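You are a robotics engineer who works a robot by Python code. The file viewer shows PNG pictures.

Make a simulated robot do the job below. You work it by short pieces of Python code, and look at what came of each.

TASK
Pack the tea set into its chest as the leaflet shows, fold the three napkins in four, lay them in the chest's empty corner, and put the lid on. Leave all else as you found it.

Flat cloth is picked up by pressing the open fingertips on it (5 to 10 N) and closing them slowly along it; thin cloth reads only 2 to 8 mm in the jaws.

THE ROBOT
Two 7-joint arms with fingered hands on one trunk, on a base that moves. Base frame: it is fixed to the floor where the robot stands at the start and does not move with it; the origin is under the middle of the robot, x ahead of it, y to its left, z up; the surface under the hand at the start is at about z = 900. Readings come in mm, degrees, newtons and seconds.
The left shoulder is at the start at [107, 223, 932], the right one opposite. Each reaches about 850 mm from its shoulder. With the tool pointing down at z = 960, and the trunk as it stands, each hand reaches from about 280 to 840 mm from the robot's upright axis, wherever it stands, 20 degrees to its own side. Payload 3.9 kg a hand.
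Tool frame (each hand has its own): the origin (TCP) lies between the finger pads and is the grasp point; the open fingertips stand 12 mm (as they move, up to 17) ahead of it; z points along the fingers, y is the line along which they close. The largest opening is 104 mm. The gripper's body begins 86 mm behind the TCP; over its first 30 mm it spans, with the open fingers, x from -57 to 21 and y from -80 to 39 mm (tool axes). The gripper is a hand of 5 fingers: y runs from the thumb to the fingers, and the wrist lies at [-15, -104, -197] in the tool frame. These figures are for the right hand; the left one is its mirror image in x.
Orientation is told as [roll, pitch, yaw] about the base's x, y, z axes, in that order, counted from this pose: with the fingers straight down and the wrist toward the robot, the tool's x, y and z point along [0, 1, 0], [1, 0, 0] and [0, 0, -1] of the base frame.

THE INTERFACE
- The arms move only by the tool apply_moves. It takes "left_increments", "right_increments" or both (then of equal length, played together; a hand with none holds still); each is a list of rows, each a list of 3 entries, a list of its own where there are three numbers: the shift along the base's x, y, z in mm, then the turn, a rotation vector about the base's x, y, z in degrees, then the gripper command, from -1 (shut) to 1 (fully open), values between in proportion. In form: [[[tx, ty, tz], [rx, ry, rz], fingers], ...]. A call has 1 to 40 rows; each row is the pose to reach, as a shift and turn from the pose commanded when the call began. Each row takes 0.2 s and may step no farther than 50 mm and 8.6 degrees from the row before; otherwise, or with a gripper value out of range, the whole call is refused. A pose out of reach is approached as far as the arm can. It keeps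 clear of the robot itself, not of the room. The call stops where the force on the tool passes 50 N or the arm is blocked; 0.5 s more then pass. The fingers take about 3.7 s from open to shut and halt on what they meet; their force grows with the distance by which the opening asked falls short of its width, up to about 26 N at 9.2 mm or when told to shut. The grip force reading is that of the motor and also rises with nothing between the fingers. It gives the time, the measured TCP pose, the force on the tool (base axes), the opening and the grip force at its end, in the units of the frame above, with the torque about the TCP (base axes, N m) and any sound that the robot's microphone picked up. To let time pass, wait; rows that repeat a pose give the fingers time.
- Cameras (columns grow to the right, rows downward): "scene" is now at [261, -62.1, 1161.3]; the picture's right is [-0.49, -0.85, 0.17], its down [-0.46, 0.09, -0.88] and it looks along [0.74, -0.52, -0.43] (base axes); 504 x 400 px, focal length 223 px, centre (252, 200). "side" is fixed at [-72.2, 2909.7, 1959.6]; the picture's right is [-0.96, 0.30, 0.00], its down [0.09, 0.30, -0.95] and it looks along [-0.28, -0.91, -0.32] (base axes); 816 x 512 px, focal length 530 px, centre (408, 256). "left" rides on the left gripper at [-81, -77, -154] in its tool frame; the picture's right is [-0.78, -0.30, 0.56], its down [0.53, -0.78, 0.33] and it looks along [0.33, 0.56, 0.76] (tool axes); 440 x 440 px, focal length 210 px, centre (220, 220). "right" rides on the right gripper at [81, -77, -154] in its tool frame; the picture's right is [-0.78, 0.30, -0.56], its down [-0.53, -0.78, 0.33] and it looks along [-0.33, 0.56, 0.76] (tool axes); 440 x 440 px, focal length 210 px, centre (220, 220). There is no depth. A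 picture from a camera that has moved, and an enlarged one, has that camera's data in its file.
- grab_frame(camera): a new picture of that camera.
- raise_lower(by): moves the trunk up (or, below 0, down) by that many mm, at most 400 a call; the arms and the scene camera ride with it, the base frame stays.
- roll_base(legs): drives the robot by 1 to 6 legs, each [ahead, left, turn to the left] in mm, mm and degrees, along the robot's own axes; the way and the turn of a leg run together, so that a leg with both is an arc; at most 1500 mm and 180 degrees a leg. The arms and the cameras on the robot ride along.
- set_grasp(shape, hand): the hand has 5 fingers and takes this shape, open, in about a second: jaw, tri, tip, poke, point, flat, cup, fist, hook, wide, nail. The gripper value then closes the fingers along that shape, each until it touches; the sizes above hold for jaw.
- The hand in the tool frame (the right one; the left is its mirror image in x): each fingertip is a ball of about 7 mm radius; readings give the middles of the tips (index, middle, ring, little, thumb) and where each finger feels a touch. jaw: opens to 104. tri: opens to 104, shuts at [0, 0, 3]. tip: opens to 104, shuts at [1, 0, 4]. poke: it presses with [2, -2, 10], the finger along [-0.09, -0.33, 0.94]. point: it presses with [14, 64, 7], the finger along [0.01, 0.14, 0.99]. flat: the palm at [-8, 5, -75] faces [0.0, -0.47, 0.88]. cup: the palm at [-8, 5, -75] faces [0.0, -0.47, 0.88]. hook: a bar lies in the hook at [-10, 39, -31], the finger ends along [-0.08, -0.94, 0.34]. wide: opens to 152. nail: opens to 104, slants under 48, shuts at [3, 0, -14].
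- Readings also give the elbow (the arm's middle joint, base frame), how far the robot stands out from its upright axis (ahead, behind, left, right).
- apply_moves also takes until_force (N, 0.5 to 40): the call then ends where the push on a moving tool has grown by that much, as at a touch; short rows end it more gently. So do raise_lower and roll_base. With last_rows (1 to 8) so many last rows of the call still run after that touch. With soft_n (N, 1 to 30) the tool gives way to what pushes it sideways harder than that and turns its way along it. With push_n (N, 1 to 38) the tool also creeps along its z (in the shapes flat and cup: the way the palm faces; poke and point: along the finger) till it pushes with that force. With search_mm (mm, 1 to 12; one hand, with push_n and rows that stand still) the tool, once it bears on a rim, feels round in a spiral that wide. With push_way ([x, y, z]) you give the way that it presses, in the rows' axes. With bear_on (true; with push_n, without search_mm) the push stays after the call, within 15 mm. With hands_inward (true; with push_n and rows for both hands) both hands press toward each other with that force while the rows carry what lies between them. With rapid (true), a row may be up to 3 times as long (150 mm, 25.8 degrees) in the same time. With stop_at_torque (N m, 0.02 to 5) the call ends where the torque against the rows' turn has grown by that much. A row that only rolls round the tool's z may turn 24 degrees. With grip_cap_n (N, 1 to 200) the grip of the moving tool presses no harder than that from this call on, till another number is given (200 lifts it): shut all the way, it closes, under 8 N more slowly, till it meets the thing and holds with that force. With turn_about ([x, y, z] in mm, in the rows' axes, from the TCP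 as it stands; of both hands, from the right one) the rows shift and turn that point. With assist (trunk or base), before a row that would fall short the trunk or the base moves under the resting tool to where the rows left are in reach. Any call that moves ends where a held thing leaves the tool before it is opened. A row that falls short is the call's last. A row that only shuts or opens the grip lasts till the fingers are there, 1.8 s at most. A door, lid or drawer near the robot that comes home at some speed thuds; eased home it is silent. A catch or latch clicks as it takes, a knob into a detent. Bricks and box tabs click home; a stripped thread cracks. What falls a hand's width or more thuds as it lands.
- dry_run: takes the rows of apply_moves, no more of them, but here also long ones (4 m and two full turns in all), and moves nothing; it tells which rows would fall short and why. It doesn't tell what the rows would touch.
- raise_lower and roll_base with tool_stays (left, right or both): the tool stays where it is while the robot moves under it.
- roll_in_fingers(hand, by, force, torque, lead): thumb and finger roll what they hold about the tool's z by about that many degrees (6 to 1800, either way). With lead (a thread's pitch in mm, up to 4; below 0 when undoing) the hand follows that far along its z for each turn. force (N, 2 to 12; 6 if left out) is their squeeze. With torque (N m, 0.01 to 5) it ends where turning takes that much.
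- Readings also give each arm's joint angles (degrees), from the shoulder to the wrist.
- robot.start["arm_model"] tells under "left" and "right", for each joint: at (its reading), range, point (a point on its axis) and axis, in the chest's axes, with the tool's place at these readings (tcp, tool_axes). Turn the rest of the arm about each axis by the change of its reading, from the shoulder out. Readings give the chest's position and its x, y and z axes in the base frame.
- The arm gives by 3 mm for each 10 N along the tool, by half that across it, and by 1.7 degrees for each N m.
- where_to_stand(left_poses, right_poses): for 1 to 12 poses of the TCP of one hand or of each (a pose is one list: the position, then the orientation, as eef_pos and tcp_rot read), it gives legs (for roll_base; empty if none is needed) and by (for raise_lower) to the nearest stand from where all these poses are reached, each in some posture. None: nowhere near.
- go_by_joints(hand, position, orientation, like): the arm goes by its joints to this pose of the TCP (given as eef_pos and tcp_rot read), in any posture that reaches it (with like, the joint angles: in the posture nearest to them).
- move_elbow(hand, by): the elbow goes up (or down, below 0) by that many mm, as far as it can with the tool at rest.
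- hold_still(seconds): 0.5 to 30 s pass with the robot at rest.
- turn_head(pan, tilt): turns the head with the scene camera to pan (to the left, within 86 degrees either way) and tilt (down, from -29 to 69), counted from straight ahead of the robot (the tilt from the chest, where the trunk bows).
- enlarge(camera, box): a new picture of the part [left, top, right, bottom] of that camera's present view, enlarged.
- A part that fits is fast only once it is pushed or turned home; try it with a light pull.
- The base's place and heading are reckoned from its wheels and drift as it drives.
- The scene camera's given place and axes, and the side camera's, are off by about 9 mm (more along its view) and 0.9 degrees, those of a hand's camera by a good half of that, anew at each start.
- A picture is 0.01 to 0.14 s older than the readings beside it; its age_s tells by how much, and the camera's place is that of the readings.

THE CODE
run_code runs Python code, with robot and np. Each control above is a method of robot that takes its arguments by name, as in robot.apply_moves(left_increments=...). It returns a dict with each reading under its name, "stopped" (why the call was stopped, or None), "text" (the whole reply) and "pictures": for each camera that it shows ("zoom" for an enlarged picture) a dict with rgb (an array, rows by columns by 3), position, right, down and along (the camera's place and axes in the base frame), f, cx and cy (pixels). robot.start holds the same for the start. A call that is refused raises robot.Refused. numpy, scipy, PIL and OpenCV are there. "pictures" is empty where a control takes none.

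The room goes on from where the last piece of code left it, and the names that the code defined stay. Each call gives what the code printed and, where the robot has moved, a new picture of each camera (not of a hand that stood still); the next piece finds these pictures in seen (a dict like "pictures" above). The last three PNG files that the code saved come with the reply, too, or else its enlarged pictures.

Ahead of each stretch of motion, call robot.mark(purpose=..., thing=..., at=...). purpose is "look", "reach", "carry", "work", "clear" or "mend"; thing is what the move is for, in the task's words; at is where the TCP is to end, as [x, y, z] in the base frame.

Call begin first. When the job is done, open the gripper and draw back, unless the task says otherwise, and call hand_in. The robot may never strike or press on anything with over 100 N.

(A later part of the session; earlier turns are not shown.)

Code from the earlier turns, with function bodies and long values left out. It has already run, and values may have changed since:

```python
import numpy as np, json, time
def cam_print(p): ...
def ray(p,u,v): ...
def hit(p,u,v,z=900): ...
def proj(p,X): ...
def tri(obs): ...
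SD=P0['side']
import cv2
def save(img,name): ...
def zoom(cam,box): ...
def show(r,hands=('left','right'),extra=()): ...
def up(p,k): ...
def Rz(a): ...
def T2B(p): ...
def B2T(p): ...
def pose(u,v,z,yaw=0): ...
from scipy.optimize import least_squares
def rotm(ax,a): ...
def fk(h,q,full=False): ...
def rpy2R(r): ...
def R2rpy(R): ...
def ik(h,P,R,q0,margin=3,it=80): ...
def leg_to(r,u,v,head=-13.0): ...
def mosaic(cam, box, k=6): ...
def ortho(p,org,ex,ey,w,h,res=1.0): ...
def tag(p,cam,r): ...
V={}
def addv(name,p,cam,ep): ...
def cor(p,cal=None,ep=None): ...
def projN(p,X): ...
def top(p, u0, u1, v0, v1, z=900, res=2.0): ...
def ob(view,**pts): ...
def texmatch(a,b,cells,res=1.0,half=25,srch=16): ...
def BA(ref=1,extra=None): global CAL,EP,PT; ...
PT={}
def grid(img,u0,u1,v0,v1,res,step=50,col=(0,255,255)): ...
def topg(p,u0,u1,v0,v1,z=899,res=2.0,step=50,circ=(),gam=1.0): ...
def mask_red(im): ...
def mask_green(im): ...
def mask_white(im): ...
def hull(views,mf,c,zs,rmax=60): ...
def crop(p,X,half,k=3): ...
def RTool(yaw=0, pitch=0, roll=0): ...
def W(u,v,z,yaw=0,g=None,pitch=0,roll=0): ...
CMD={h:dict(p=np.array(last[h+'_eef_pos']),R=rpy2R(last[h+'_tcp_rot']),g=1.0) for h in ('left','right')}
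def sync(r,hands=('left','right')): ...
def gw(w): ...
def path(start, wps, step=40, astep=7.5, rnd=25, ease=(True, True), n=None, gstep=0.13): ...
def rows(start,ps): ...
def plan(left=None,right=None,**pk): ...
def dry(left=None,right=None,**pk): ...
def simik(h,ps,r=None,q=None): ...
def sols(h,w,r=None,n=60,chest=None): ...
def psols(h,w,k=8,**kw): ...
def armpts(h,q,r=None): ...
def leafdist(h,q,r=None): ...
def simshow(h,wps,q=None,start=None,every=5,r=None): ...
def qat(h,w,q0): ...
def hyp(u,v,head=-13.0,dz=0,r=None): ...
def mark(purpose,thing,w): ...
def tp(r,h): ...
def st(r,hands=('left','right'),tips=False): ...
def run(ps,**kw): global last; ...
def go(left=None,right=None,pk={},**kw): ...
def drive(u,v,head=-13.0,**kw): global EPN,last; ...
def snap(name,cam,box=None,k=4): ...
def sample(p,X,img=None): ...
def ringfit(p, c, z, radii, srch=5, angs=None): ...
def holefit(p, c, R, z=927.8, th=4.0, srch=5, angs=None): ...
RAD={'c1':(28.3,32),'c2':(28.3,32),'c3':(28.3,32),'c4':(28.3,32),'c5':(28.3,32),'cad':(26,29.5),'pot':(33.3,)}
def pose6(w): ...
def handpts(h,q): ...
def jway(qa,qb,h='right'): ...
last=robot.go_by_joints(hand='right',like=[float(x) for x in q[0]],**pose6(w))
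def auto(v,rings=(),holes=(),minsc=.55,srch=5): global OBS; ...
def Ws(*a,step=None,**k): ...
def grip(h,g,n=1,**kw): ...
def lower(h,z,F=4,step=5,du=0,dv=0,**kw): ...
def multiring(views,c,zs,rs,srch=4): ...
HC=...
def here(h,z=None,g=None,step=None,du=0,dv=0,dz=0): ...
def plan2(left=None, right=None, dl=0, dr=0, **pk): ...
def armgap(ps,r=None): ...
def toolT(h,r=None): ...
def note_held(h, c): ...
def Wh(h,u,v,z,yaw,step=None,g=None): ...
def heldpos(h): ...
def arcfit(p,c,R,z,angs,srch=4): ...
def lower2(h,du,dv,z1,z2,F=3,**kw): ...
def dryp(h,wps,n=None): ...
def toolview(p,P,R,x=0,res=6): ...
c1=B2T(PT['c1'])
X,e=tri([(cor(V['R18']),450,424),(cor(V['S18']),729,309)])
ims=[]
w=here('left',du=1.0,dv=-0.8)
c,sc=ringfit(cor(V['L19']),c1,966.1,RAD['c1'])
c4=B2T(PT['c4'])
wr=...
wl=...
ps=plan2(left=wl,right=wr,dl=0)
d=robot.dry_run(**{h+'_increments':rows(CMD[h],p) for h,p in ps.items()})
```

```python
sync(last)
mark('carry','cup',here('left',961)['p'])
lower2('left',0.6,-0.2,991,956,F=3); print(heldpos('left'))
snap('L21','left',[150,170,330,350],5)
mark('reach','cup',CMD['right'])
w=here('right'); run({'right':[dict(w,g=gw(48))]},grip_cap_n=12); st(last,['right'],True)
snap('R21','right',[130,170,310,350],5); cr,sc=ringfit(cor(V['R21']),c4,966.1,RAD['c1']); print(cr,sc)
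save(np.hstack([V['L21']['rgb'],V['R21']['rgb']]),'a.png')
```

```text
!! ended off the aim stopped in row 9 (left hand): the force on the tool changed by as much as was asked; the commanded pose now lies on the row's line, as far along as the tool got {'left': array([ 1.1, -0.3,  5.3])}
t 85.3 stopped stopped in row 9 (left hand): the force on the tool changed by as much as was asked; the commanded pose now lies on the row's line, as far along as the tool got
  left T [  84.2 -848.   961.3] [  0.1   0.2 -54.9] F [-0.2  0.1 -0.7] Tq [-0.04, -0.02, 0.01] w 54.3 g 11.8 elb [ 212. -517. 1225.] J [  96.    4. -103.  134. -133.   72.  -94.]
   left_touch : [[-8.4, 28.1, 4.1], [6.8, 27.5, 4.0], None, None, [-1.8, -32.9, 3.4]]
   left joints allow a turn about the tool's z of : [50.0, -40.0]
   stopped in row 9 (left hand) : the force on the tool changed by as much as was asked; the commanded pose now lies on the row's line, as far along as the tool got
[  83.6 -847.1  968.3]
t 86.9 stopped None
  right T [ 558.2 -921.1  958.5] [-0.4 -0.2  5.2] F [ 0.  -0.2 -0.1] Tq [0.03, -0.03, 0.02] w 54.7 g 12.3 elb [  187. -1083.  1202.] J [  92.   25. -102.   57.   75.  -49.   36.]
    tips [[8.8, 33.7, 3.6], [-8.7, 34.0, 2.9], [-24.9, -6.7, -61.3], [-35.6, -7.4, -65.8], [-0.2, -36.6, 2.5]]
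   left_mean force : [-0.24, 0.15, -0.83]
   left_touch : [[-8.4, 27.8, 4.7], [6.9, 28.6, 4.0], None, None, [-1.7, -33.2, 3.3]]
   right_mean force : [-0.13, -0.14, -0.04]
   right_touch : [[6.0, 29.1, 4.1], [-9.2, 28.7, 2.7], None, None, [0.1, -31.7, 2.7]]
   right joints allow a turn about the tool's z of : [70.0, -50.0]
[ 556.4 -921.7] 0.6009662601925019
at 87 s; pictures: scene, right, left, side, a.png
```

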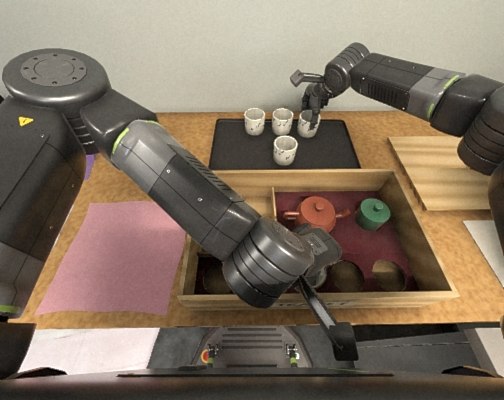

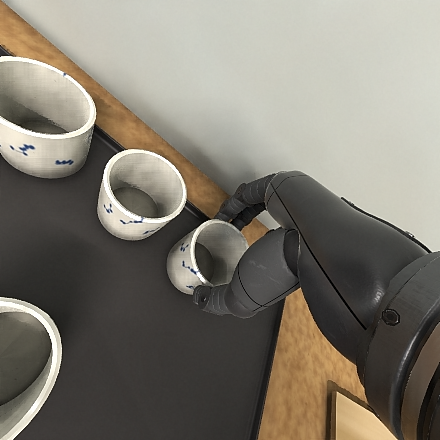

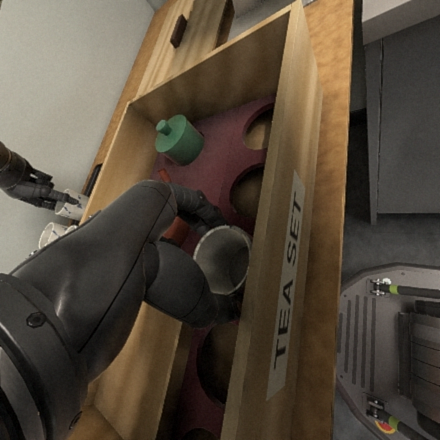

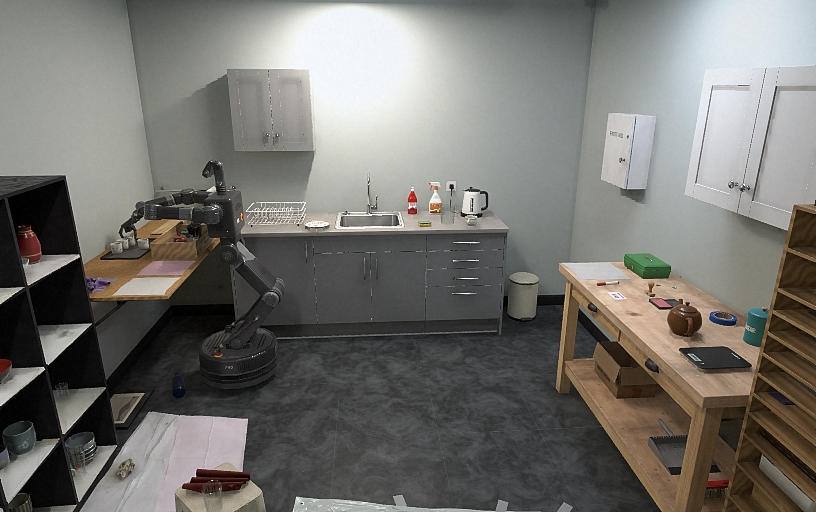

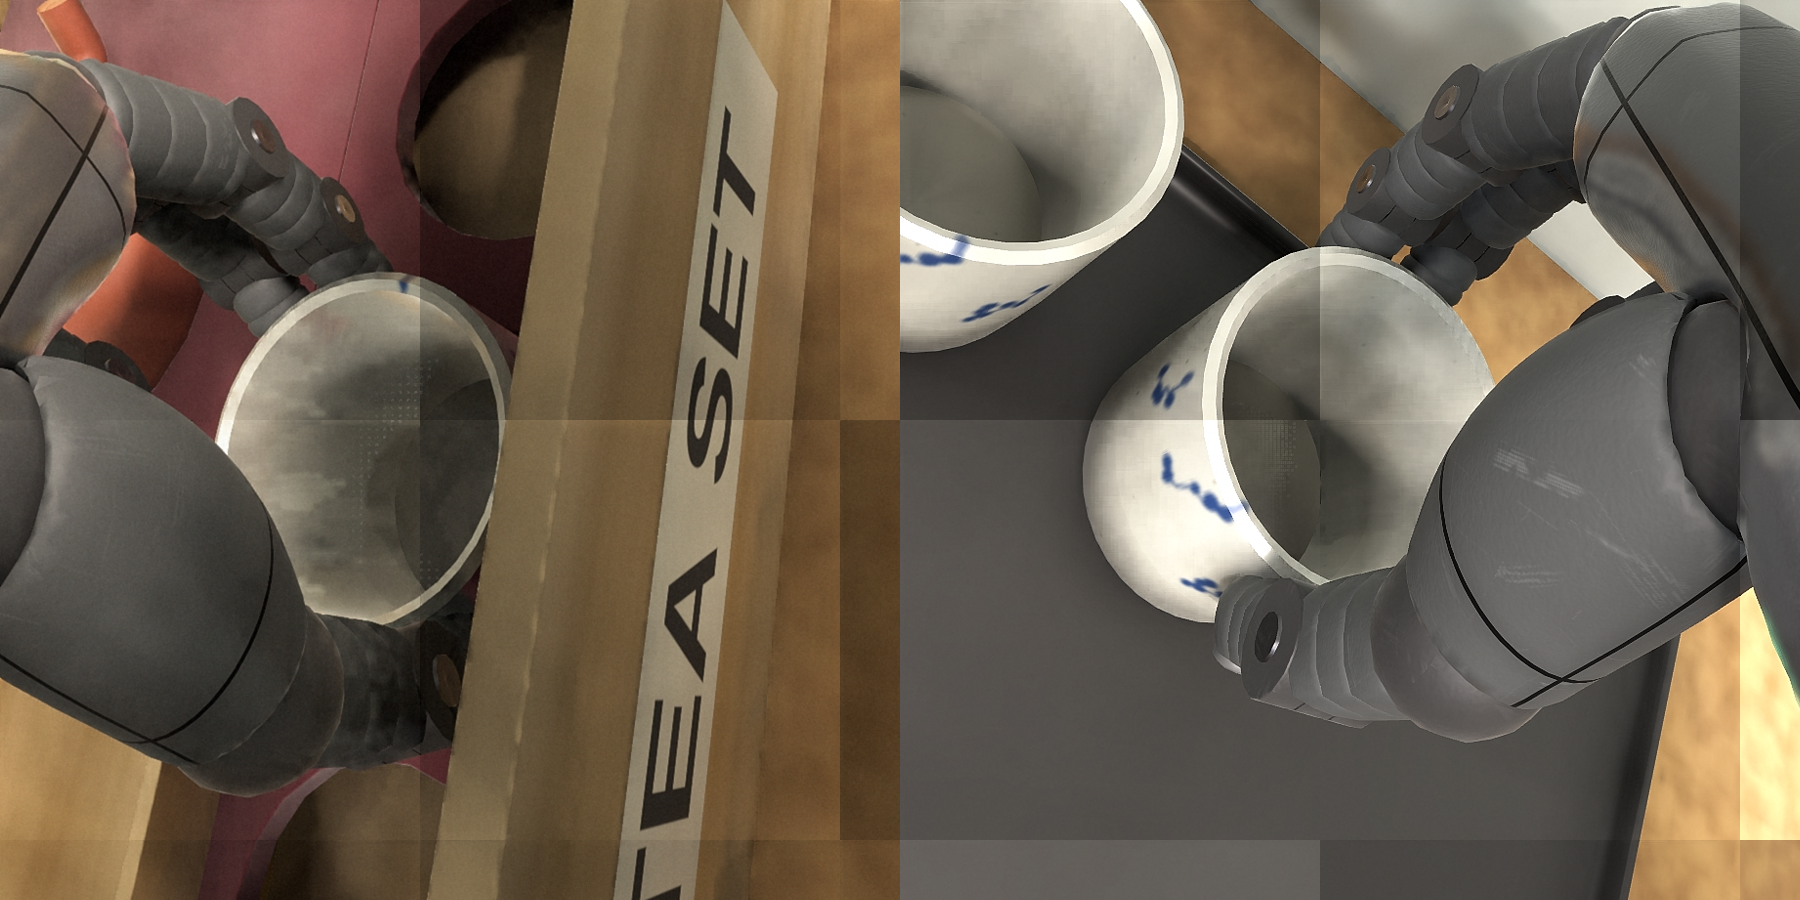

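```python
note_held('right',[*cr,966.1])
mark('clear','cup',here('left',1040)['p'])
grip('left',gw(73)); st(last,['left'],True)
sync(last)
c2=B2T(PT['c2'])
wl=[here('left',1035,step=25),W(130,-835,1050,-50),W(400,-770,1045,-25,g=gw(84)),W(c2[0]-12,c2[1],1005,-18),Ws(c2[0]+.8,c2[1]-.3,985,-18,step=20),Ws(c2[0]+.8,c2[1]-.3,959.5,-18,step=18)]
wr=[here('right',1040,step=28),Wh('right',480,-950,1092,15),Wh('right',260,-1040,1092,40)]
ps=plan2(left=wl,right=wr)
d=robot.dry_run(**{h+'_increments':rows(CMD[h],p) for h,p in ps.items()}); print(d['text'].split('\n')[0])
def close_cup(h,c,name):
    mark('reach','cup',CMD[h]); run({h:[dict(CMD[h],g=gw(48))]},grip_cap_n=12); st(last,[h],True)
    v=snap(name,h,[150,170,330,350] if h=='left' else [130,170,310,350],5); x,sc=ringfit(cor(v),c,966.1,RAD['c1']); print('cup at',x,sc); note_held(h,[*x,966.1]); return v
if armgap(ps)>25 and 'every row' in d['text']:
    mark('reach','cup',wl[-1]); run(ps); st(last)
    t,_=tp(last,'left')
    if np.linalg.norm(t-[c2[0],c2[1],959.5])<2.5:
        v=close_cup('left',c2,'L22'); save(v['rgb'],'a.png')
    snap('S22','scene',[180,150,440,310],5); save(V['S22']['rgb'],'b.png')
```

```text
held at [-0.4 -1.9 -7.6]
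t 88.4 stopped None
  left T [  84.  -847.7  960.6] [  0.1   0.2 -54.9] F [-0.2  0.1  0. ] Tq [-0.02, -0.01, 0.01] w 73.5 g 0.1 elb [ 212. -517. 1225.] J [  96.    4. -103.  134. -133.   72.  -94.]
    tips [[-8.3, 43.1, 4.4], [8.7, 42.2, 3.4], [25.3, -6.1, -56.8], [35.5, -7.8, -62.8], [-0.4, -44.7, 2.4]]
   left_mean force : [-0.18, 0.27, -0.12]
   right_mean force : [-0.06, -0.07, -0.02]
   right_touch : [[5.4, 28.3, 3.7], [-8.9, 28.4, 3.4], None, None, [-0.3, -32.3, 3.0]]
   left joints allow a turn about the tool's z of : [50.0, -40.0]
every row is in reach
arm gap 80 {'left': 'err 0.4 leaf 411', 'right': 'err 0.2 leaf 131'}
t 92.8 stopped None
  left T [ 569.3 -751.   959. ] [  0.1   0.  -18.2] F [-0.2  0.1  0. ] Tq [-0.02, -0.02, 0.0] w 83.8 g 0.1 elb [ 209. -555. 1181.] J [  88.   -3.  -93.   30. -101.   50. -161.]
  right T [  261.3 -1038.5  1084.5] [-0.2  0.  40.2] F [-0.2 -0.1 -1.4] Tq [0.01, -0.05, -0.03] w 54.0 g 12.2 elb [  -55. -1284.  1219.] J [105.  82. -89. 120. 100. -65.  -2.]
   right_touch : [[7.1, 29.7, 3.4], [-9.2, 29.0, 4.6], None, None, [-1.0, -31.2, 2.9]]
   left joints allow a turn about the tool's z of : [0.0, -30.0]
   right joints allow a turn about the tool's z of : [160.0, -170.0]
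t 94.1 stopped None
  left T [ 569.4 -751.2  959.1] [  0.1   0.  -18.2] F [0. 0. 0.] Tq [-0.01, -0.01, 0.0] w 55.0 g 12.1 elb [ 209. -555. 1181.] J [  88.   -3.  -93.   30. -101.   50. -160.]
    tips [[-9.1, 36.0, 3.9], [9.5, 35.6, 3.6], [25.2, -6.7, -61.0], [36.7, -6.6, -65.8], [0.0, -35.2, 2.7]]
   left_mean force : [-0.12, 0.12, 0.03]
   left_touch : [[-7.0, 32.5, 4.3], [7.5, 31.3, 3.9], None, None, [0.0, -30.7, 3.2]]
   right_mean force : [-0.16, -0.11, -1.36]
   right_touch : [[7.1, 29.3, 4.3], [-8.4, 28.5, 4.4], None, None, [-0.1, -31.9, 3.2]]
   left joints allow a turn about the tool's z of : [0.0, -30.0]
cup at [ 569.7 -751. ] 0.6082393868606581
held at [ 0.3  0.3 -7. ]
at 94 s; pictures: scene, right, left, side, a.png, b.png
```

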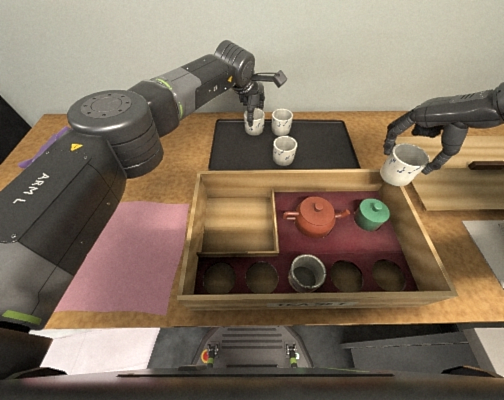

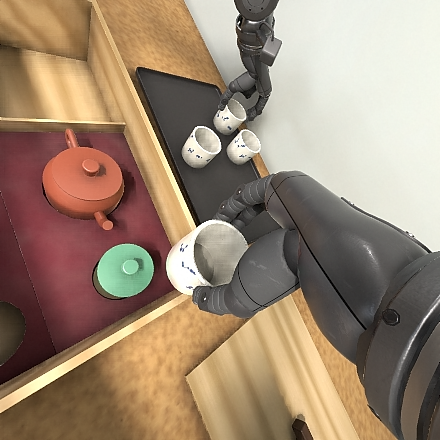

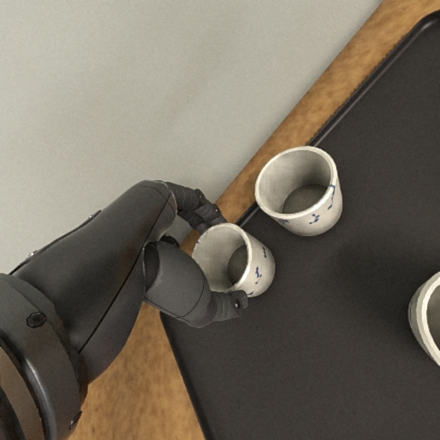

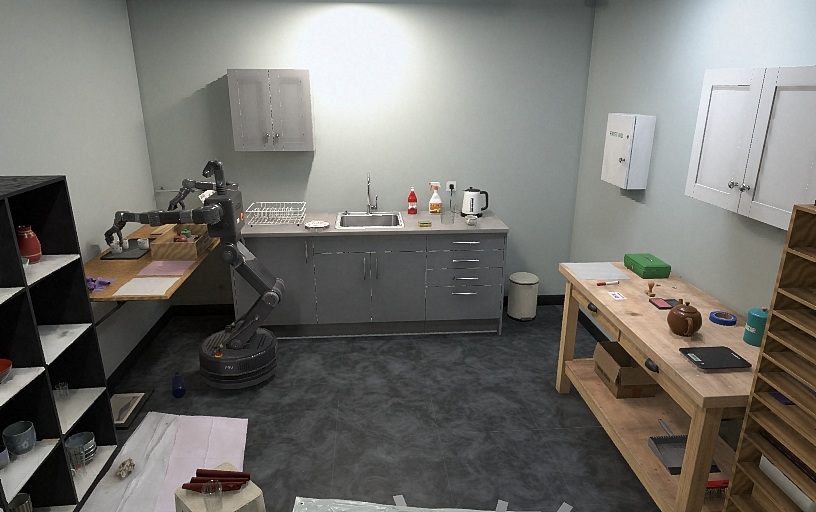

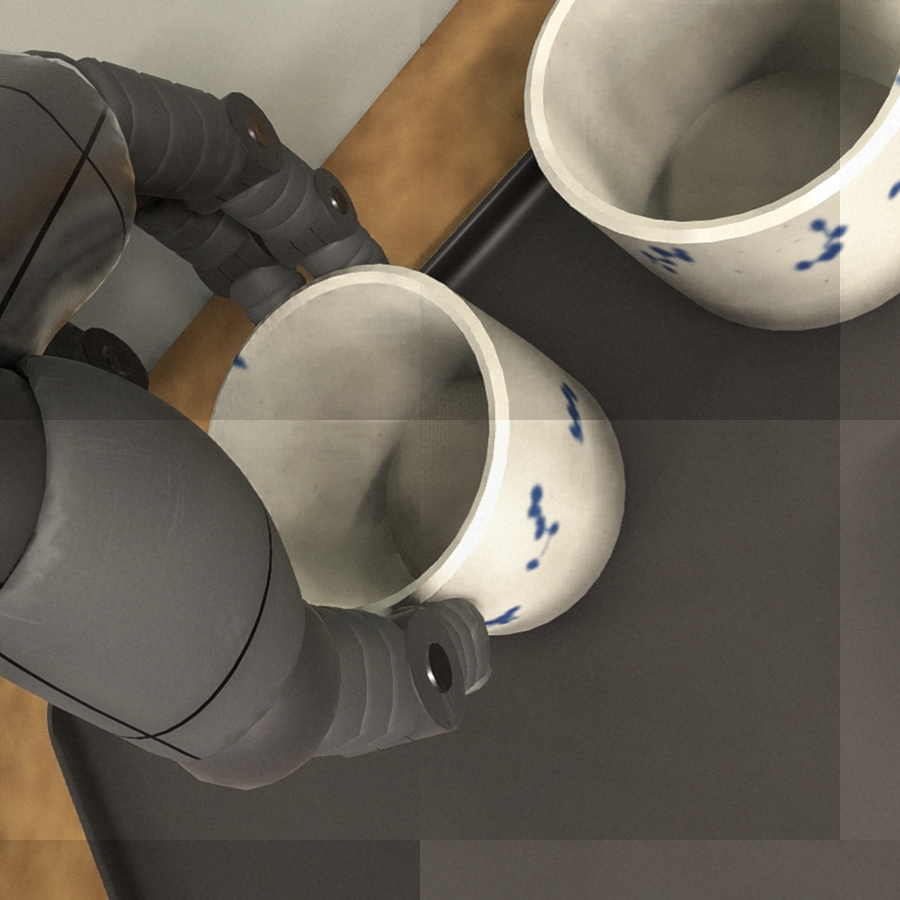

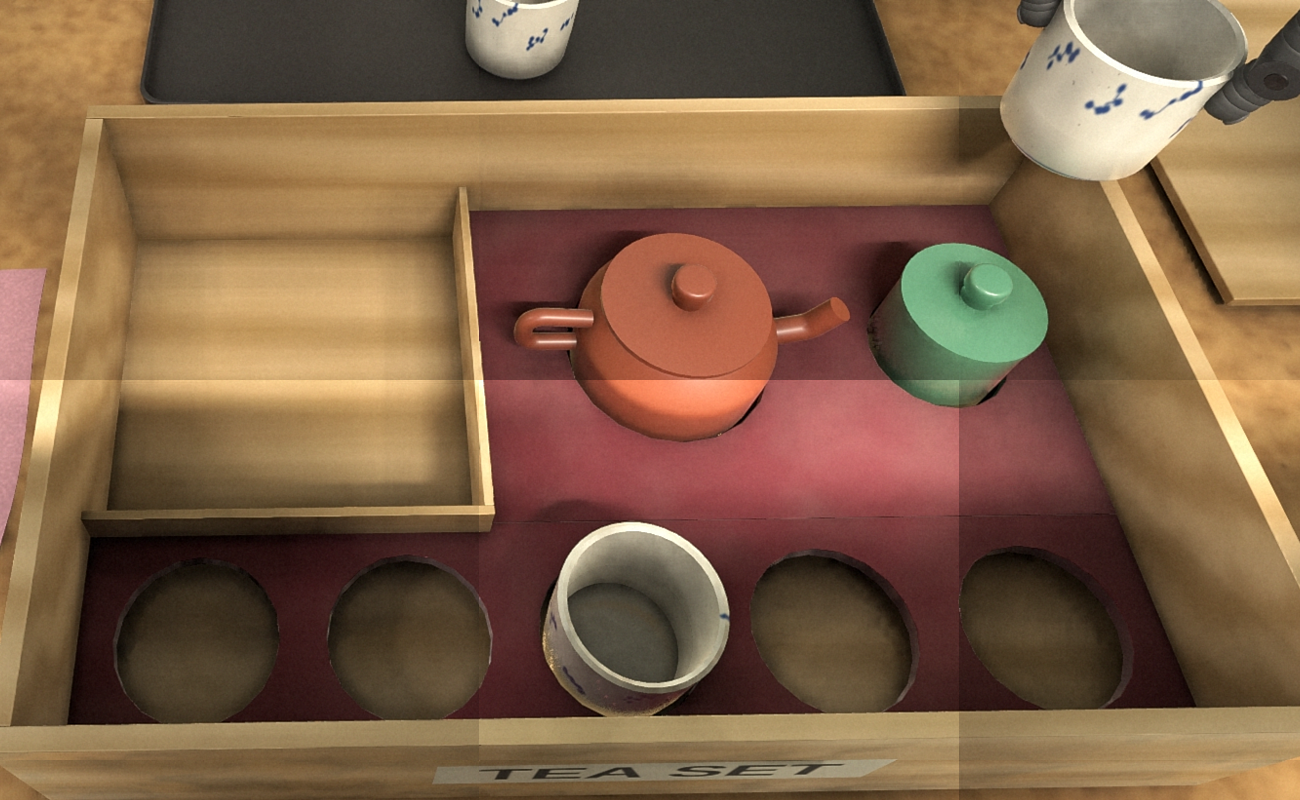

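```python
zs=mosaic('side',[150,330,290,410],6); save(zs['rgb'],'a.png')
print([np.round(B2T(hit(SD,*uv,z))) for uv,z in (((179,375),38),((179,393),38),((185,390),38),((173,390),38))])
for u,v in ((-140,-615),(-145,-605),(-150,-610)):
    H2=hyp(u,v); s=''
    ql=np.array(last['left_joint angles']); qr=np.array(last['right_joint angles'])
    for h,c,yw,q0 in (('left',HC['h1'],-45,ql),('left',HC['h2'],-52,ql),('left',(435,-835),-38,ql),('right',(567,-838.6),0,qr),('right',HC['h4'],55,qr),('right',HC['h5'],45,qr)):
        o=simik(h,[W(*c,1085,yw),W(*c,1020,yw),W(*c,961,yw)],r=H2,q=q0); s+='\n   %s %s e %.0f J %s'%(h[0],c,max(x[1] for x in o),np.round(o[-1][0]))
    print(u,v,s)
```

```text
[array([ 257., -668.,   38.]), array([ 184., -442.,   38.]), array([ 156., -475.,   38.]), array([ 234., -481.,   38.])]
-140 -615 
   l (81, -674) e 6 J [  99.    7. -106.  141. -134.   77.  -82.]
   l (81.8, -760.3) e 0 J [  98.   -5. -103.  127. -131.   72.  -89.]
   l (435, -835) e 0 J [  88.  -18.  -96.   40. -104.   51. -153.]
   r (567, -838.6) e 0 J [ 90.  27. -97.  53.  74. -51.  34.]
   r (83.2, -932.8) e 3 J [  98.  117. -106.  141.  102.  -54.  -38.]
   r (83.8, -1019) e 0 J [ 106.  125. -107.  130.  106.  -63.  -45.]
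-145 -605 
   l (81, -674) e 0 J [  98.    6. -105.  140. -135.   78.  -82.]
   l (81.8, -760.3) e 0 J [  98.   -6. -103.  125. -130.   71.  -91.]
   l (435, -835) e 6 J [  86.  -20.  -90.   37. -109.   52. -155.]
   r (567, -838.6) e 0 J [ 90.  27. -97.  51.  75. -50.  31.]
   r (83.2, -932.8) e 0 J [ 101.  117. -108.  139.  103.  -57.  -39.]
   r (83.8, -1019) e 0 J [ 106.  124. -107.  128.  107.  -63.  -46.]
-150 -610 
   l (81, -674) e 0 J [  98.    8. -105.  140. -135.   77.  -84.]
   l (81.8, -760.3) e 0 J [  98.   -4. -103.  125. -131.   71.  -92.]
   l (435, -835) e 5 J [  86.  -20.  -90.   36. -108.   52. -157.]
   r (567, -838.6) e 0 J [ 90.  25. -97.  48.  76. -50.  30.]
   r (83.2, -932.8) e 0 J [ 100.  115. -107.  139.  102.  -55.  -38.]
   r (83.8, -1019) e 0 J [ 105.  123. -107.  128.  106.  -62.  -45.]
at 94 s; pictures: a.png
```

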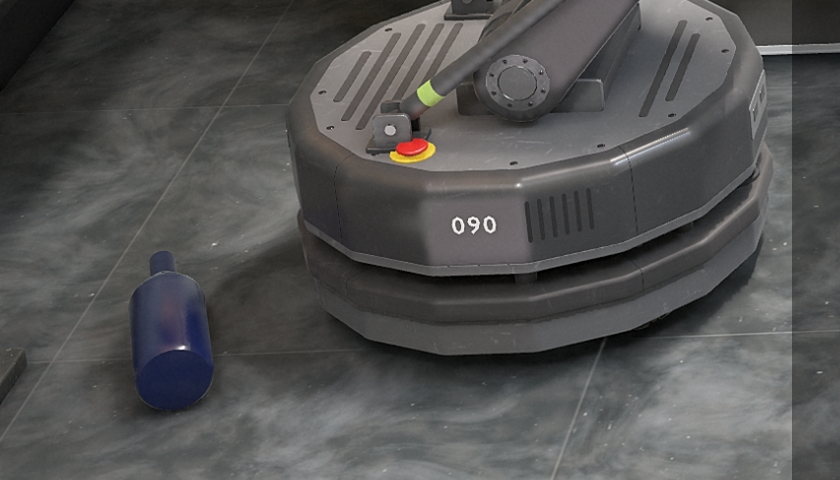

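```python
pts=np.array([B2T(hit(zs,u,v,22))[:2] for u,v in ((318,305),(368,337),(447,355),(540,353),(637,334),(710,301),(762,258))])
s=least_squares(lambda x:np.linalg.norm(pts-x[:2],axis=1)-x[2],[-136,-738,270]); print(s.x,np.round(s.fun))
off=np.array([-136.3,-738])-s.x[:2]
print('bottle bottom',B2T(hit(zs,174,380,40))[:2]+off,'shoulder',B2T(hit(zs,168,295,40))[:2]+off,'neck',B2T(hit(zs,161,258,40))[:2]+off)
print('mat corners',[np.round(B2T(hit(SD,u,v,0))[:2]+off) for u,v in ((149,412),(247,419))])
```

```text
[-148.6 -753.3  269.8] [ 3. -2. -2. -1.  4.  1. -3.]
bottle bottom [ 193.3 -419.3] shoulder [ 257.2 -595.3] neck [ 291.9 -677.5]
mat corners [array([ 336., -284.]), array([-287., -166.])]
at 94 s; pictures: none, as the robot has not moved
```

```python
sync(last,['left'])
wl=[here('left',1040,step=28),Wh('left',500,-745,1092,-22),Wh('left',340,-740,1092,-32)]
ps=plan2(left=wl); armgap(ps); mark('carry','cup',wl[-1]); run(ps); st(last)
mark('carry','cups',T2B([332,-614,1085]))
drive(-145,-611); st(last)
snap('S23','scene',[230,130,504,320],5); snap('R23','right',[0,60,260,440],4); snap('L23','left',[200,0,440,440],4)
save(V['S23']['rgb'],'a.png'); save(V['R23']['rgb'],'b.png'); save(V['L23']['rgb'],'c.png')
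```

```text
arm gap 189 {'left': 'err 0.4 leaf 498'}
t 96.8 stopped None
  left T [ 338.7 -739.8 1085.6] [  0.3  -0.2 -31.7] F [-0.4  0.3 -1.1] Tq [-0.04, -0.01, -0.01] w 54.8 g 12.1 elb [ 174. -379. 1274.] J [ 105.   28.  -92.  106. -106.   66. -128.]
  right T [  261.  -1038.7  1084.4] [-0.1  0.  40.1] F [-0.2  0.1 -1.5] Tq [0.01, -0.05, -0.02] w 53.8 g 12.2 elb [  -55. -1284.  1219.] J [105.  82. -89. 119. 100. -65.  -2.]
   left_touch : [[-6.6, 32.1, 3.8], [7.3, 30.6, 3.5], None, None, [0.3, -30.0, 2.4]]
   right_touch : [[6.6, 29.0, 4.2], [-8.5, 28.8, 3.5], None, None, [0.0, -32.0, 3.9]]
   left joints allow a turn about the tool's z of : [30.0, -170.0]
base [-140.  -611.7    0. ] -12.9 None
t 98.8 stopped None
  left T [ 330.1 -611.2 1085.5] [  0.1  -0.1 -31.6] F [-0.4  0.3 -0.9] Tq [-0.04, -0.02, -0.02] w 54.4 g 12.0 elb [ 163. -251. 1274.] J [ 105.   28.  -92.  106. -105.   66. -128.]
  right T [ 252.7 -910.3 1085. ] [-0.4 -0.3 40.3] F [ 0.1 -0.3 -1.8] Tq [0.07, -0.04, 0.01] w 53.7 g 11.8 elb [  -62. -1157.  1218.] J [105.  82. -89. 120. 100. -64.  -2.]
   left_touch : [[-7.5, 32.1, 3.8], [7.6, 31.0, 3.7], None, None, [-0.3, -29.9, 2.5]]
   right_touch : [[7.0, 29.8, 3.0], [-8.9, 28.2, 4.0], None, None, [0.5, -31.7, 2.8]]
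at 99 s; pictures: scene, right, left, side, a.png, b.png, c.png
```

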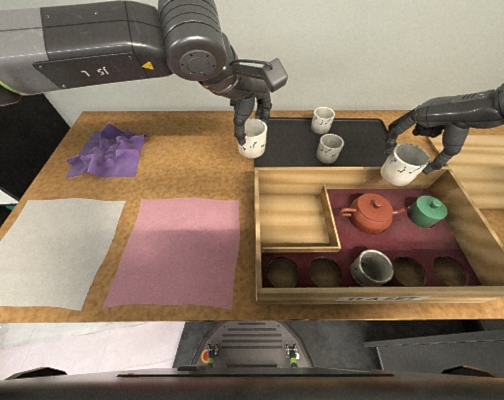

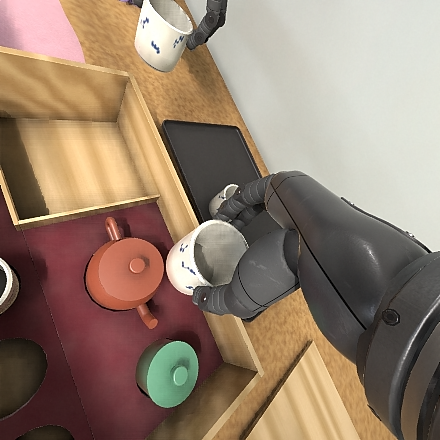

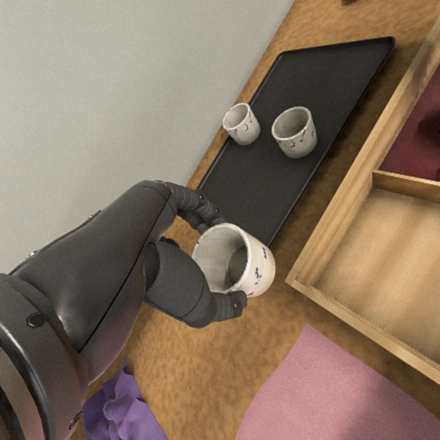

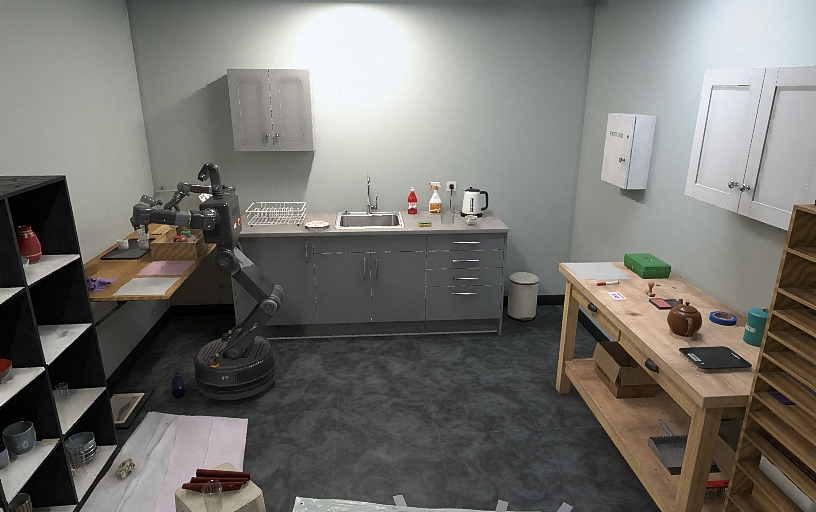

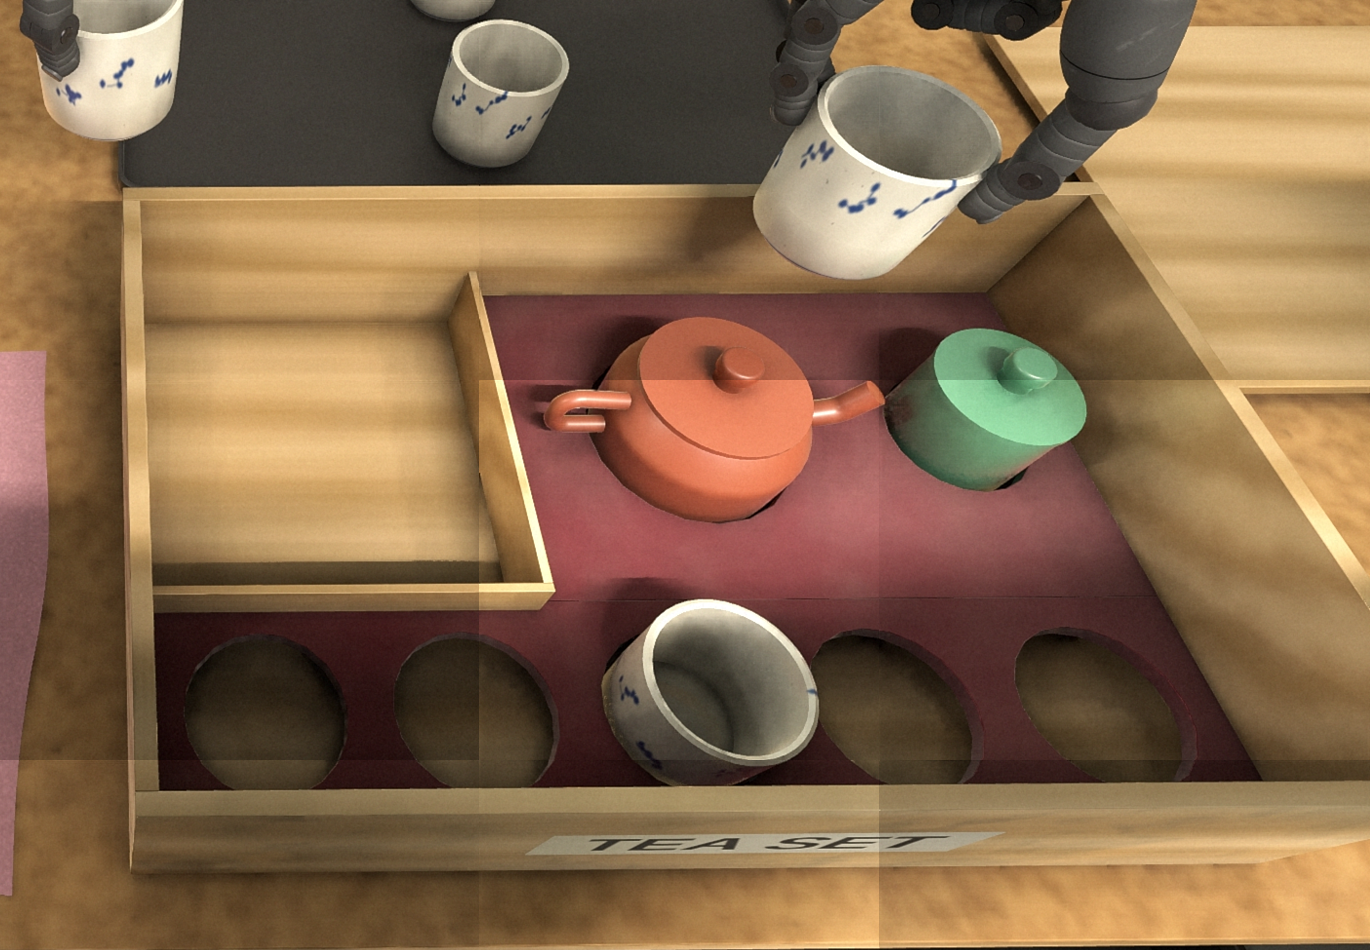

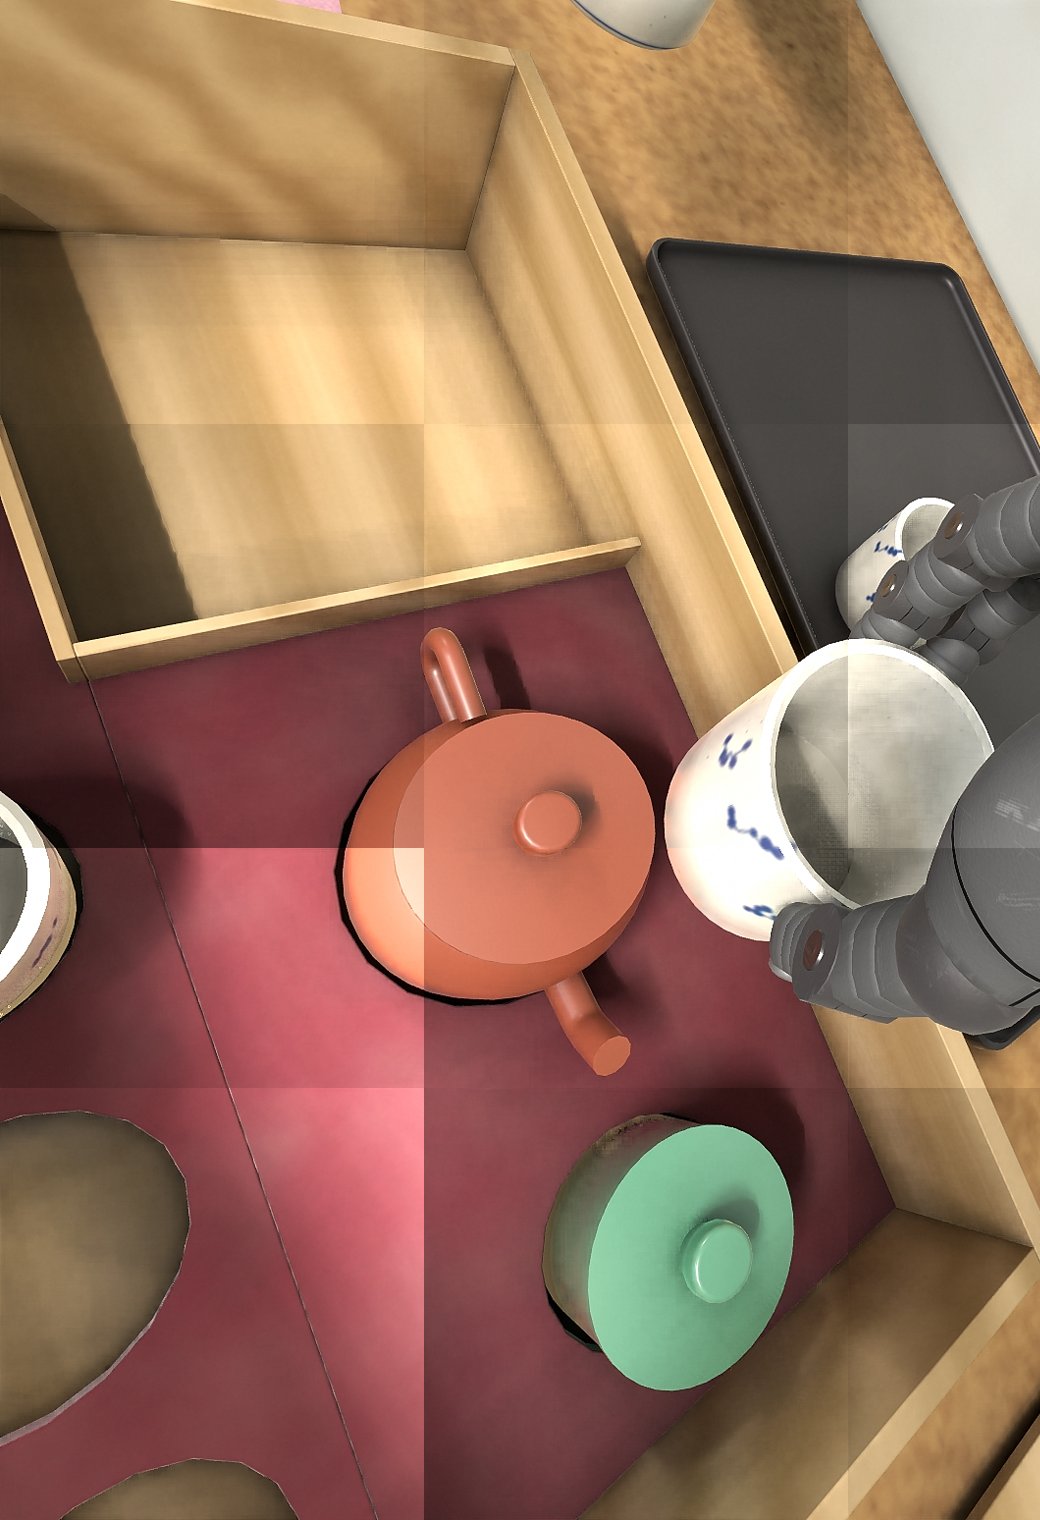

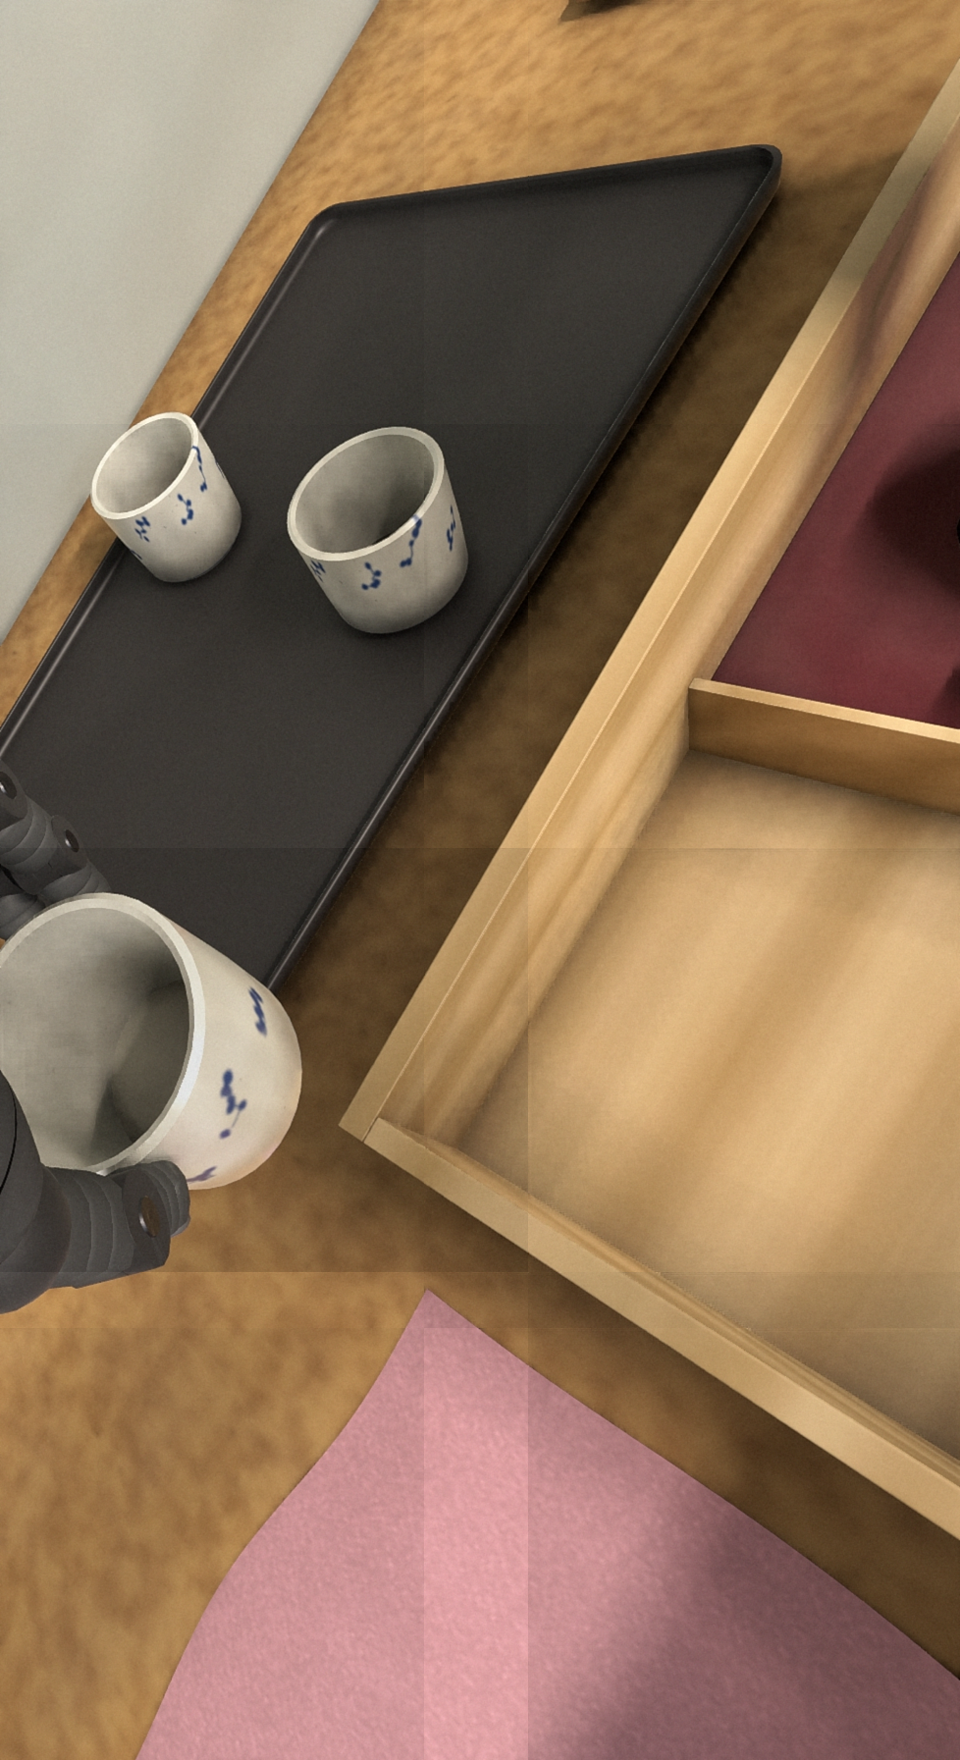

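```python
def chk(v,**pts):
    p=cor(V[v])
    for k,(a,b) in pts.items():
        X=B2T(PT[k]); print('  ',v,k,B2T(hit(p,a+.5,b+.5,X[2]))[:2]-X[:2])
chk('S23',FL=(124,187),FLi=(140,200),DV=(554,590),NLi=(149,790),NL=(135,813),FRi=(1088,194))
chk('R23',FL=(527,51),FLi=(515,66),DV=(55,660),FRi=(1031,1247))
chk('L23',FL=(338,1125),FLi=(379,1117))
p=cor(V['S23'])
for n in ('h1','h2','h4','h5'): print(n,HC[n],holefit(p,HC[n],34,z=928,th=8,srch=7,angs=np.arange(-130,131,3)))
for n in ('c3','c5'): print(n,B2T(PT[n]),ringfit(cor(V['L23']),B2T(PT[n]),966.1,RAD['c1']))
print(ringfit(p,HC['h3'],968.3,RAD['c1']),ringfit(cor(V['S22']),HC['h3'],968.3,RAD['c1']))
for h,hn,yw in (('left','h1',-45),('left','h2',-52),('right','h5',45),('right','h4',55)):
    print(h,hn,dryp(h,[Wh(h,*HC[hn],1085,yw),Wh(h,*HC[hn],966,yw)]))
print(dryp('left',[W(400,-800,1060,-40),W(435,-835,1010,-42),W(435,-835,959,-42)]))
```

```text
S23 FL [ 1.4 -2.4]
   S23 FLi [ 0.9 -2.5]
   S23 DV [-0.1 -1.3]
   S23 NLi [0.5 1.6]
   S23 NL [ 0.9 -0.9]
   S23 FRi [-0.2 -0.9]
   R23 FL [ 0.3 -1.3]
   R23 FLi [ 0.3 -2.3]
   R23 DV [-0.8 -1.6]
   R23 FRi [-0.4 -1.5]
   L23 FL [ 1.3 -1.4]
   L23 FLi [ 0.6 -2.3]
h1 (81, -674) (array([  82.2, -676. ,   34.2]), 87, 0.18784781630231606)
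h2 (81.8, -760.3) (array([  82.3, -763.1,   34.6]), 87, 0.2166014890165613)
h4 (83.2, -932.8) (array([  83. , -933.9,   33.9]), 66, 0.7003637810672672)
h5 (83.8, -1019) (array([   83.3, -1019.9,    33.5]), 77, 0.2758994492077207)
c3 [ 566.7 -838.6  966.1] (array([ 567.7, -840.7]), 0.7004330324592702)
c5 [ 435.  -835.4  966.1] (array([ 435.5, -837.1]), 0.9399485959040543)
(array([  81.2, -847.2]), 1.029831682335934) (array([  81.5, -846.5]), 1.053780024262503)
left h1 (10, 'every row is in reach')
left h2 (11, 'every row is in reach')
right h5 (8, 'every row is in reach')
right h4 (8, 'every row is in reach')
(9, 'every row is in reach')
at 99 s; pictures: scene, side
```

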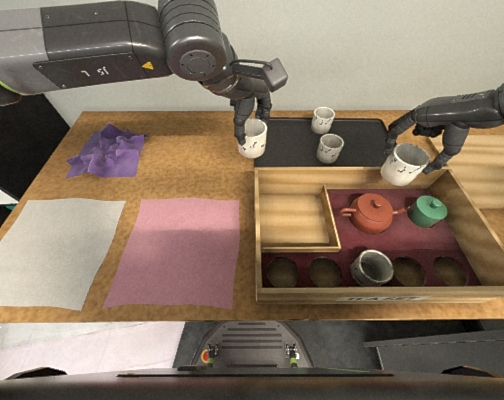

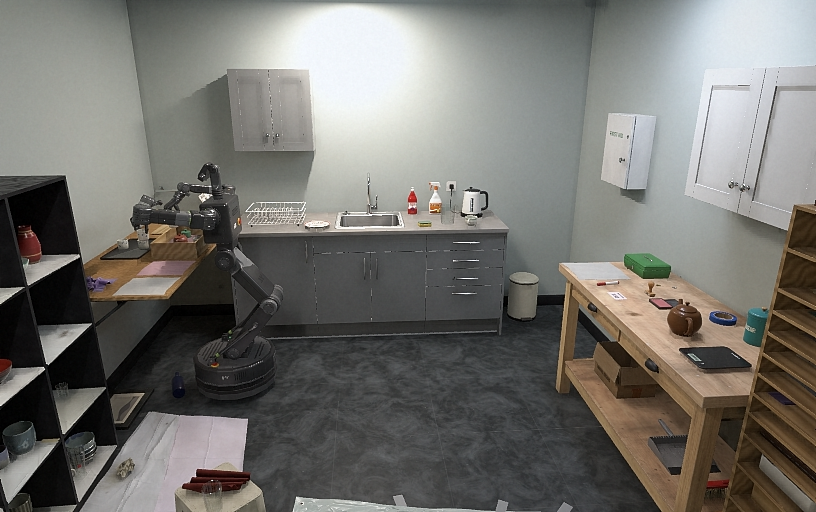

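```python
HC.update(h1=(81.5,-675.6),h2=(82,-761.9),h3=(82.4,-848.2),h4=(82.9,-934.4),h5=(83.3,-1020.6))
sync(last)
wl=[Wh('left',120,-750,1092,-49),Wh('left',*HC['h2'],1070,-51),Wh('left',*HC['h2'],1003,-51,step=22)]
wr=[Wh('right',120,-930,1092,49),Wh('right',*HC['h4'],1070,51),Wh('right',*HC['h4'],1003,51,step=22)]
ps=plan(left=wl,right=wr)
d=robot.dry_run(**{h+'_increments':rows(CMD[h],p) for h,p in ps.items()}); print(d['text'].split('\n')[0])
def hovercheck(h,hn,name):
    v=snap(name,h,[150,120,370,400] if h=='left' else [70,120,290,400],4); x=heldpos(h); c,sc=ringfit(cor(v),x,x[2],RAD['c1']); print(h,'cup',x,c,round(sc,2),'hole',HC[hn])
    u,vv=HC[hn]; return c,topg(v,30,135,vv-130,vv+130,928,4,step=10,circ=[(*HC[k],34) for k in HC],gam=.6)
if armgap(ps)>15 and 'every row' in d['text']:
    mark('carry','cups',wl[-1]); run(ps); st(last)
    cl,i1=hovercheck('left','h2','L24'); cr,i2=hovercheck('right','h4','R24'); save(np.vstack([i1,i2]),'a.png')
```

```text
every row is in reach
arm gap 46 {'left': 'err 0.2 leaf 497', 'right': 'err 3.3 leaf 243'}
t 102.3 stopped None
  left T [  81.5 -761.7  995.8] [  0.1  -0.3 -51. ] F [-0.1  0.1 -1.1] Tq [-0.02, -0.01, 0.0] w 54.5 g 12.0 elb [ 200. -421. 1225.] J [  96.   -2.  -94.  127. -126.   78.  -96.]
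  right T [  83.8 -931.7  994.8] [-0.5  0.  50.8] F [-0.1 -0.1 -1.3] Tq [0.01, -0.03, -0.01] w 53.7 g 11.7 elb [ -249. -1138.  1174.] J [ 102.  116. -100.  143.  103.  -60.  -28.]
   left_touch : [[-6.3, 31.1, 3.4], [8.8, 31.6, 3.6], None, None, [0.3, -29.3, 3.1]]
   right_touch : [[6.7, 28.5, 3.7], [-7.3, 29.2, 3.7], None, None, [0.0, -30.9, 2.6]]
   left joints allow a turn about the tool's z of : [50.0, -60.0]
   right joints allow a turn about the tool's z of : [0.0, -190.0]
left cup [  81.9 -761.7 1002.8] [  82.1 -761.5] 0.72 hole (82, -761.9)
right cup [  82.9 -933.4 1002.4] [  82.6 -933.8] 0.66 hole (82.9, -934.4)
at 102 s; pictures: scene, right, left, side, a.png
```

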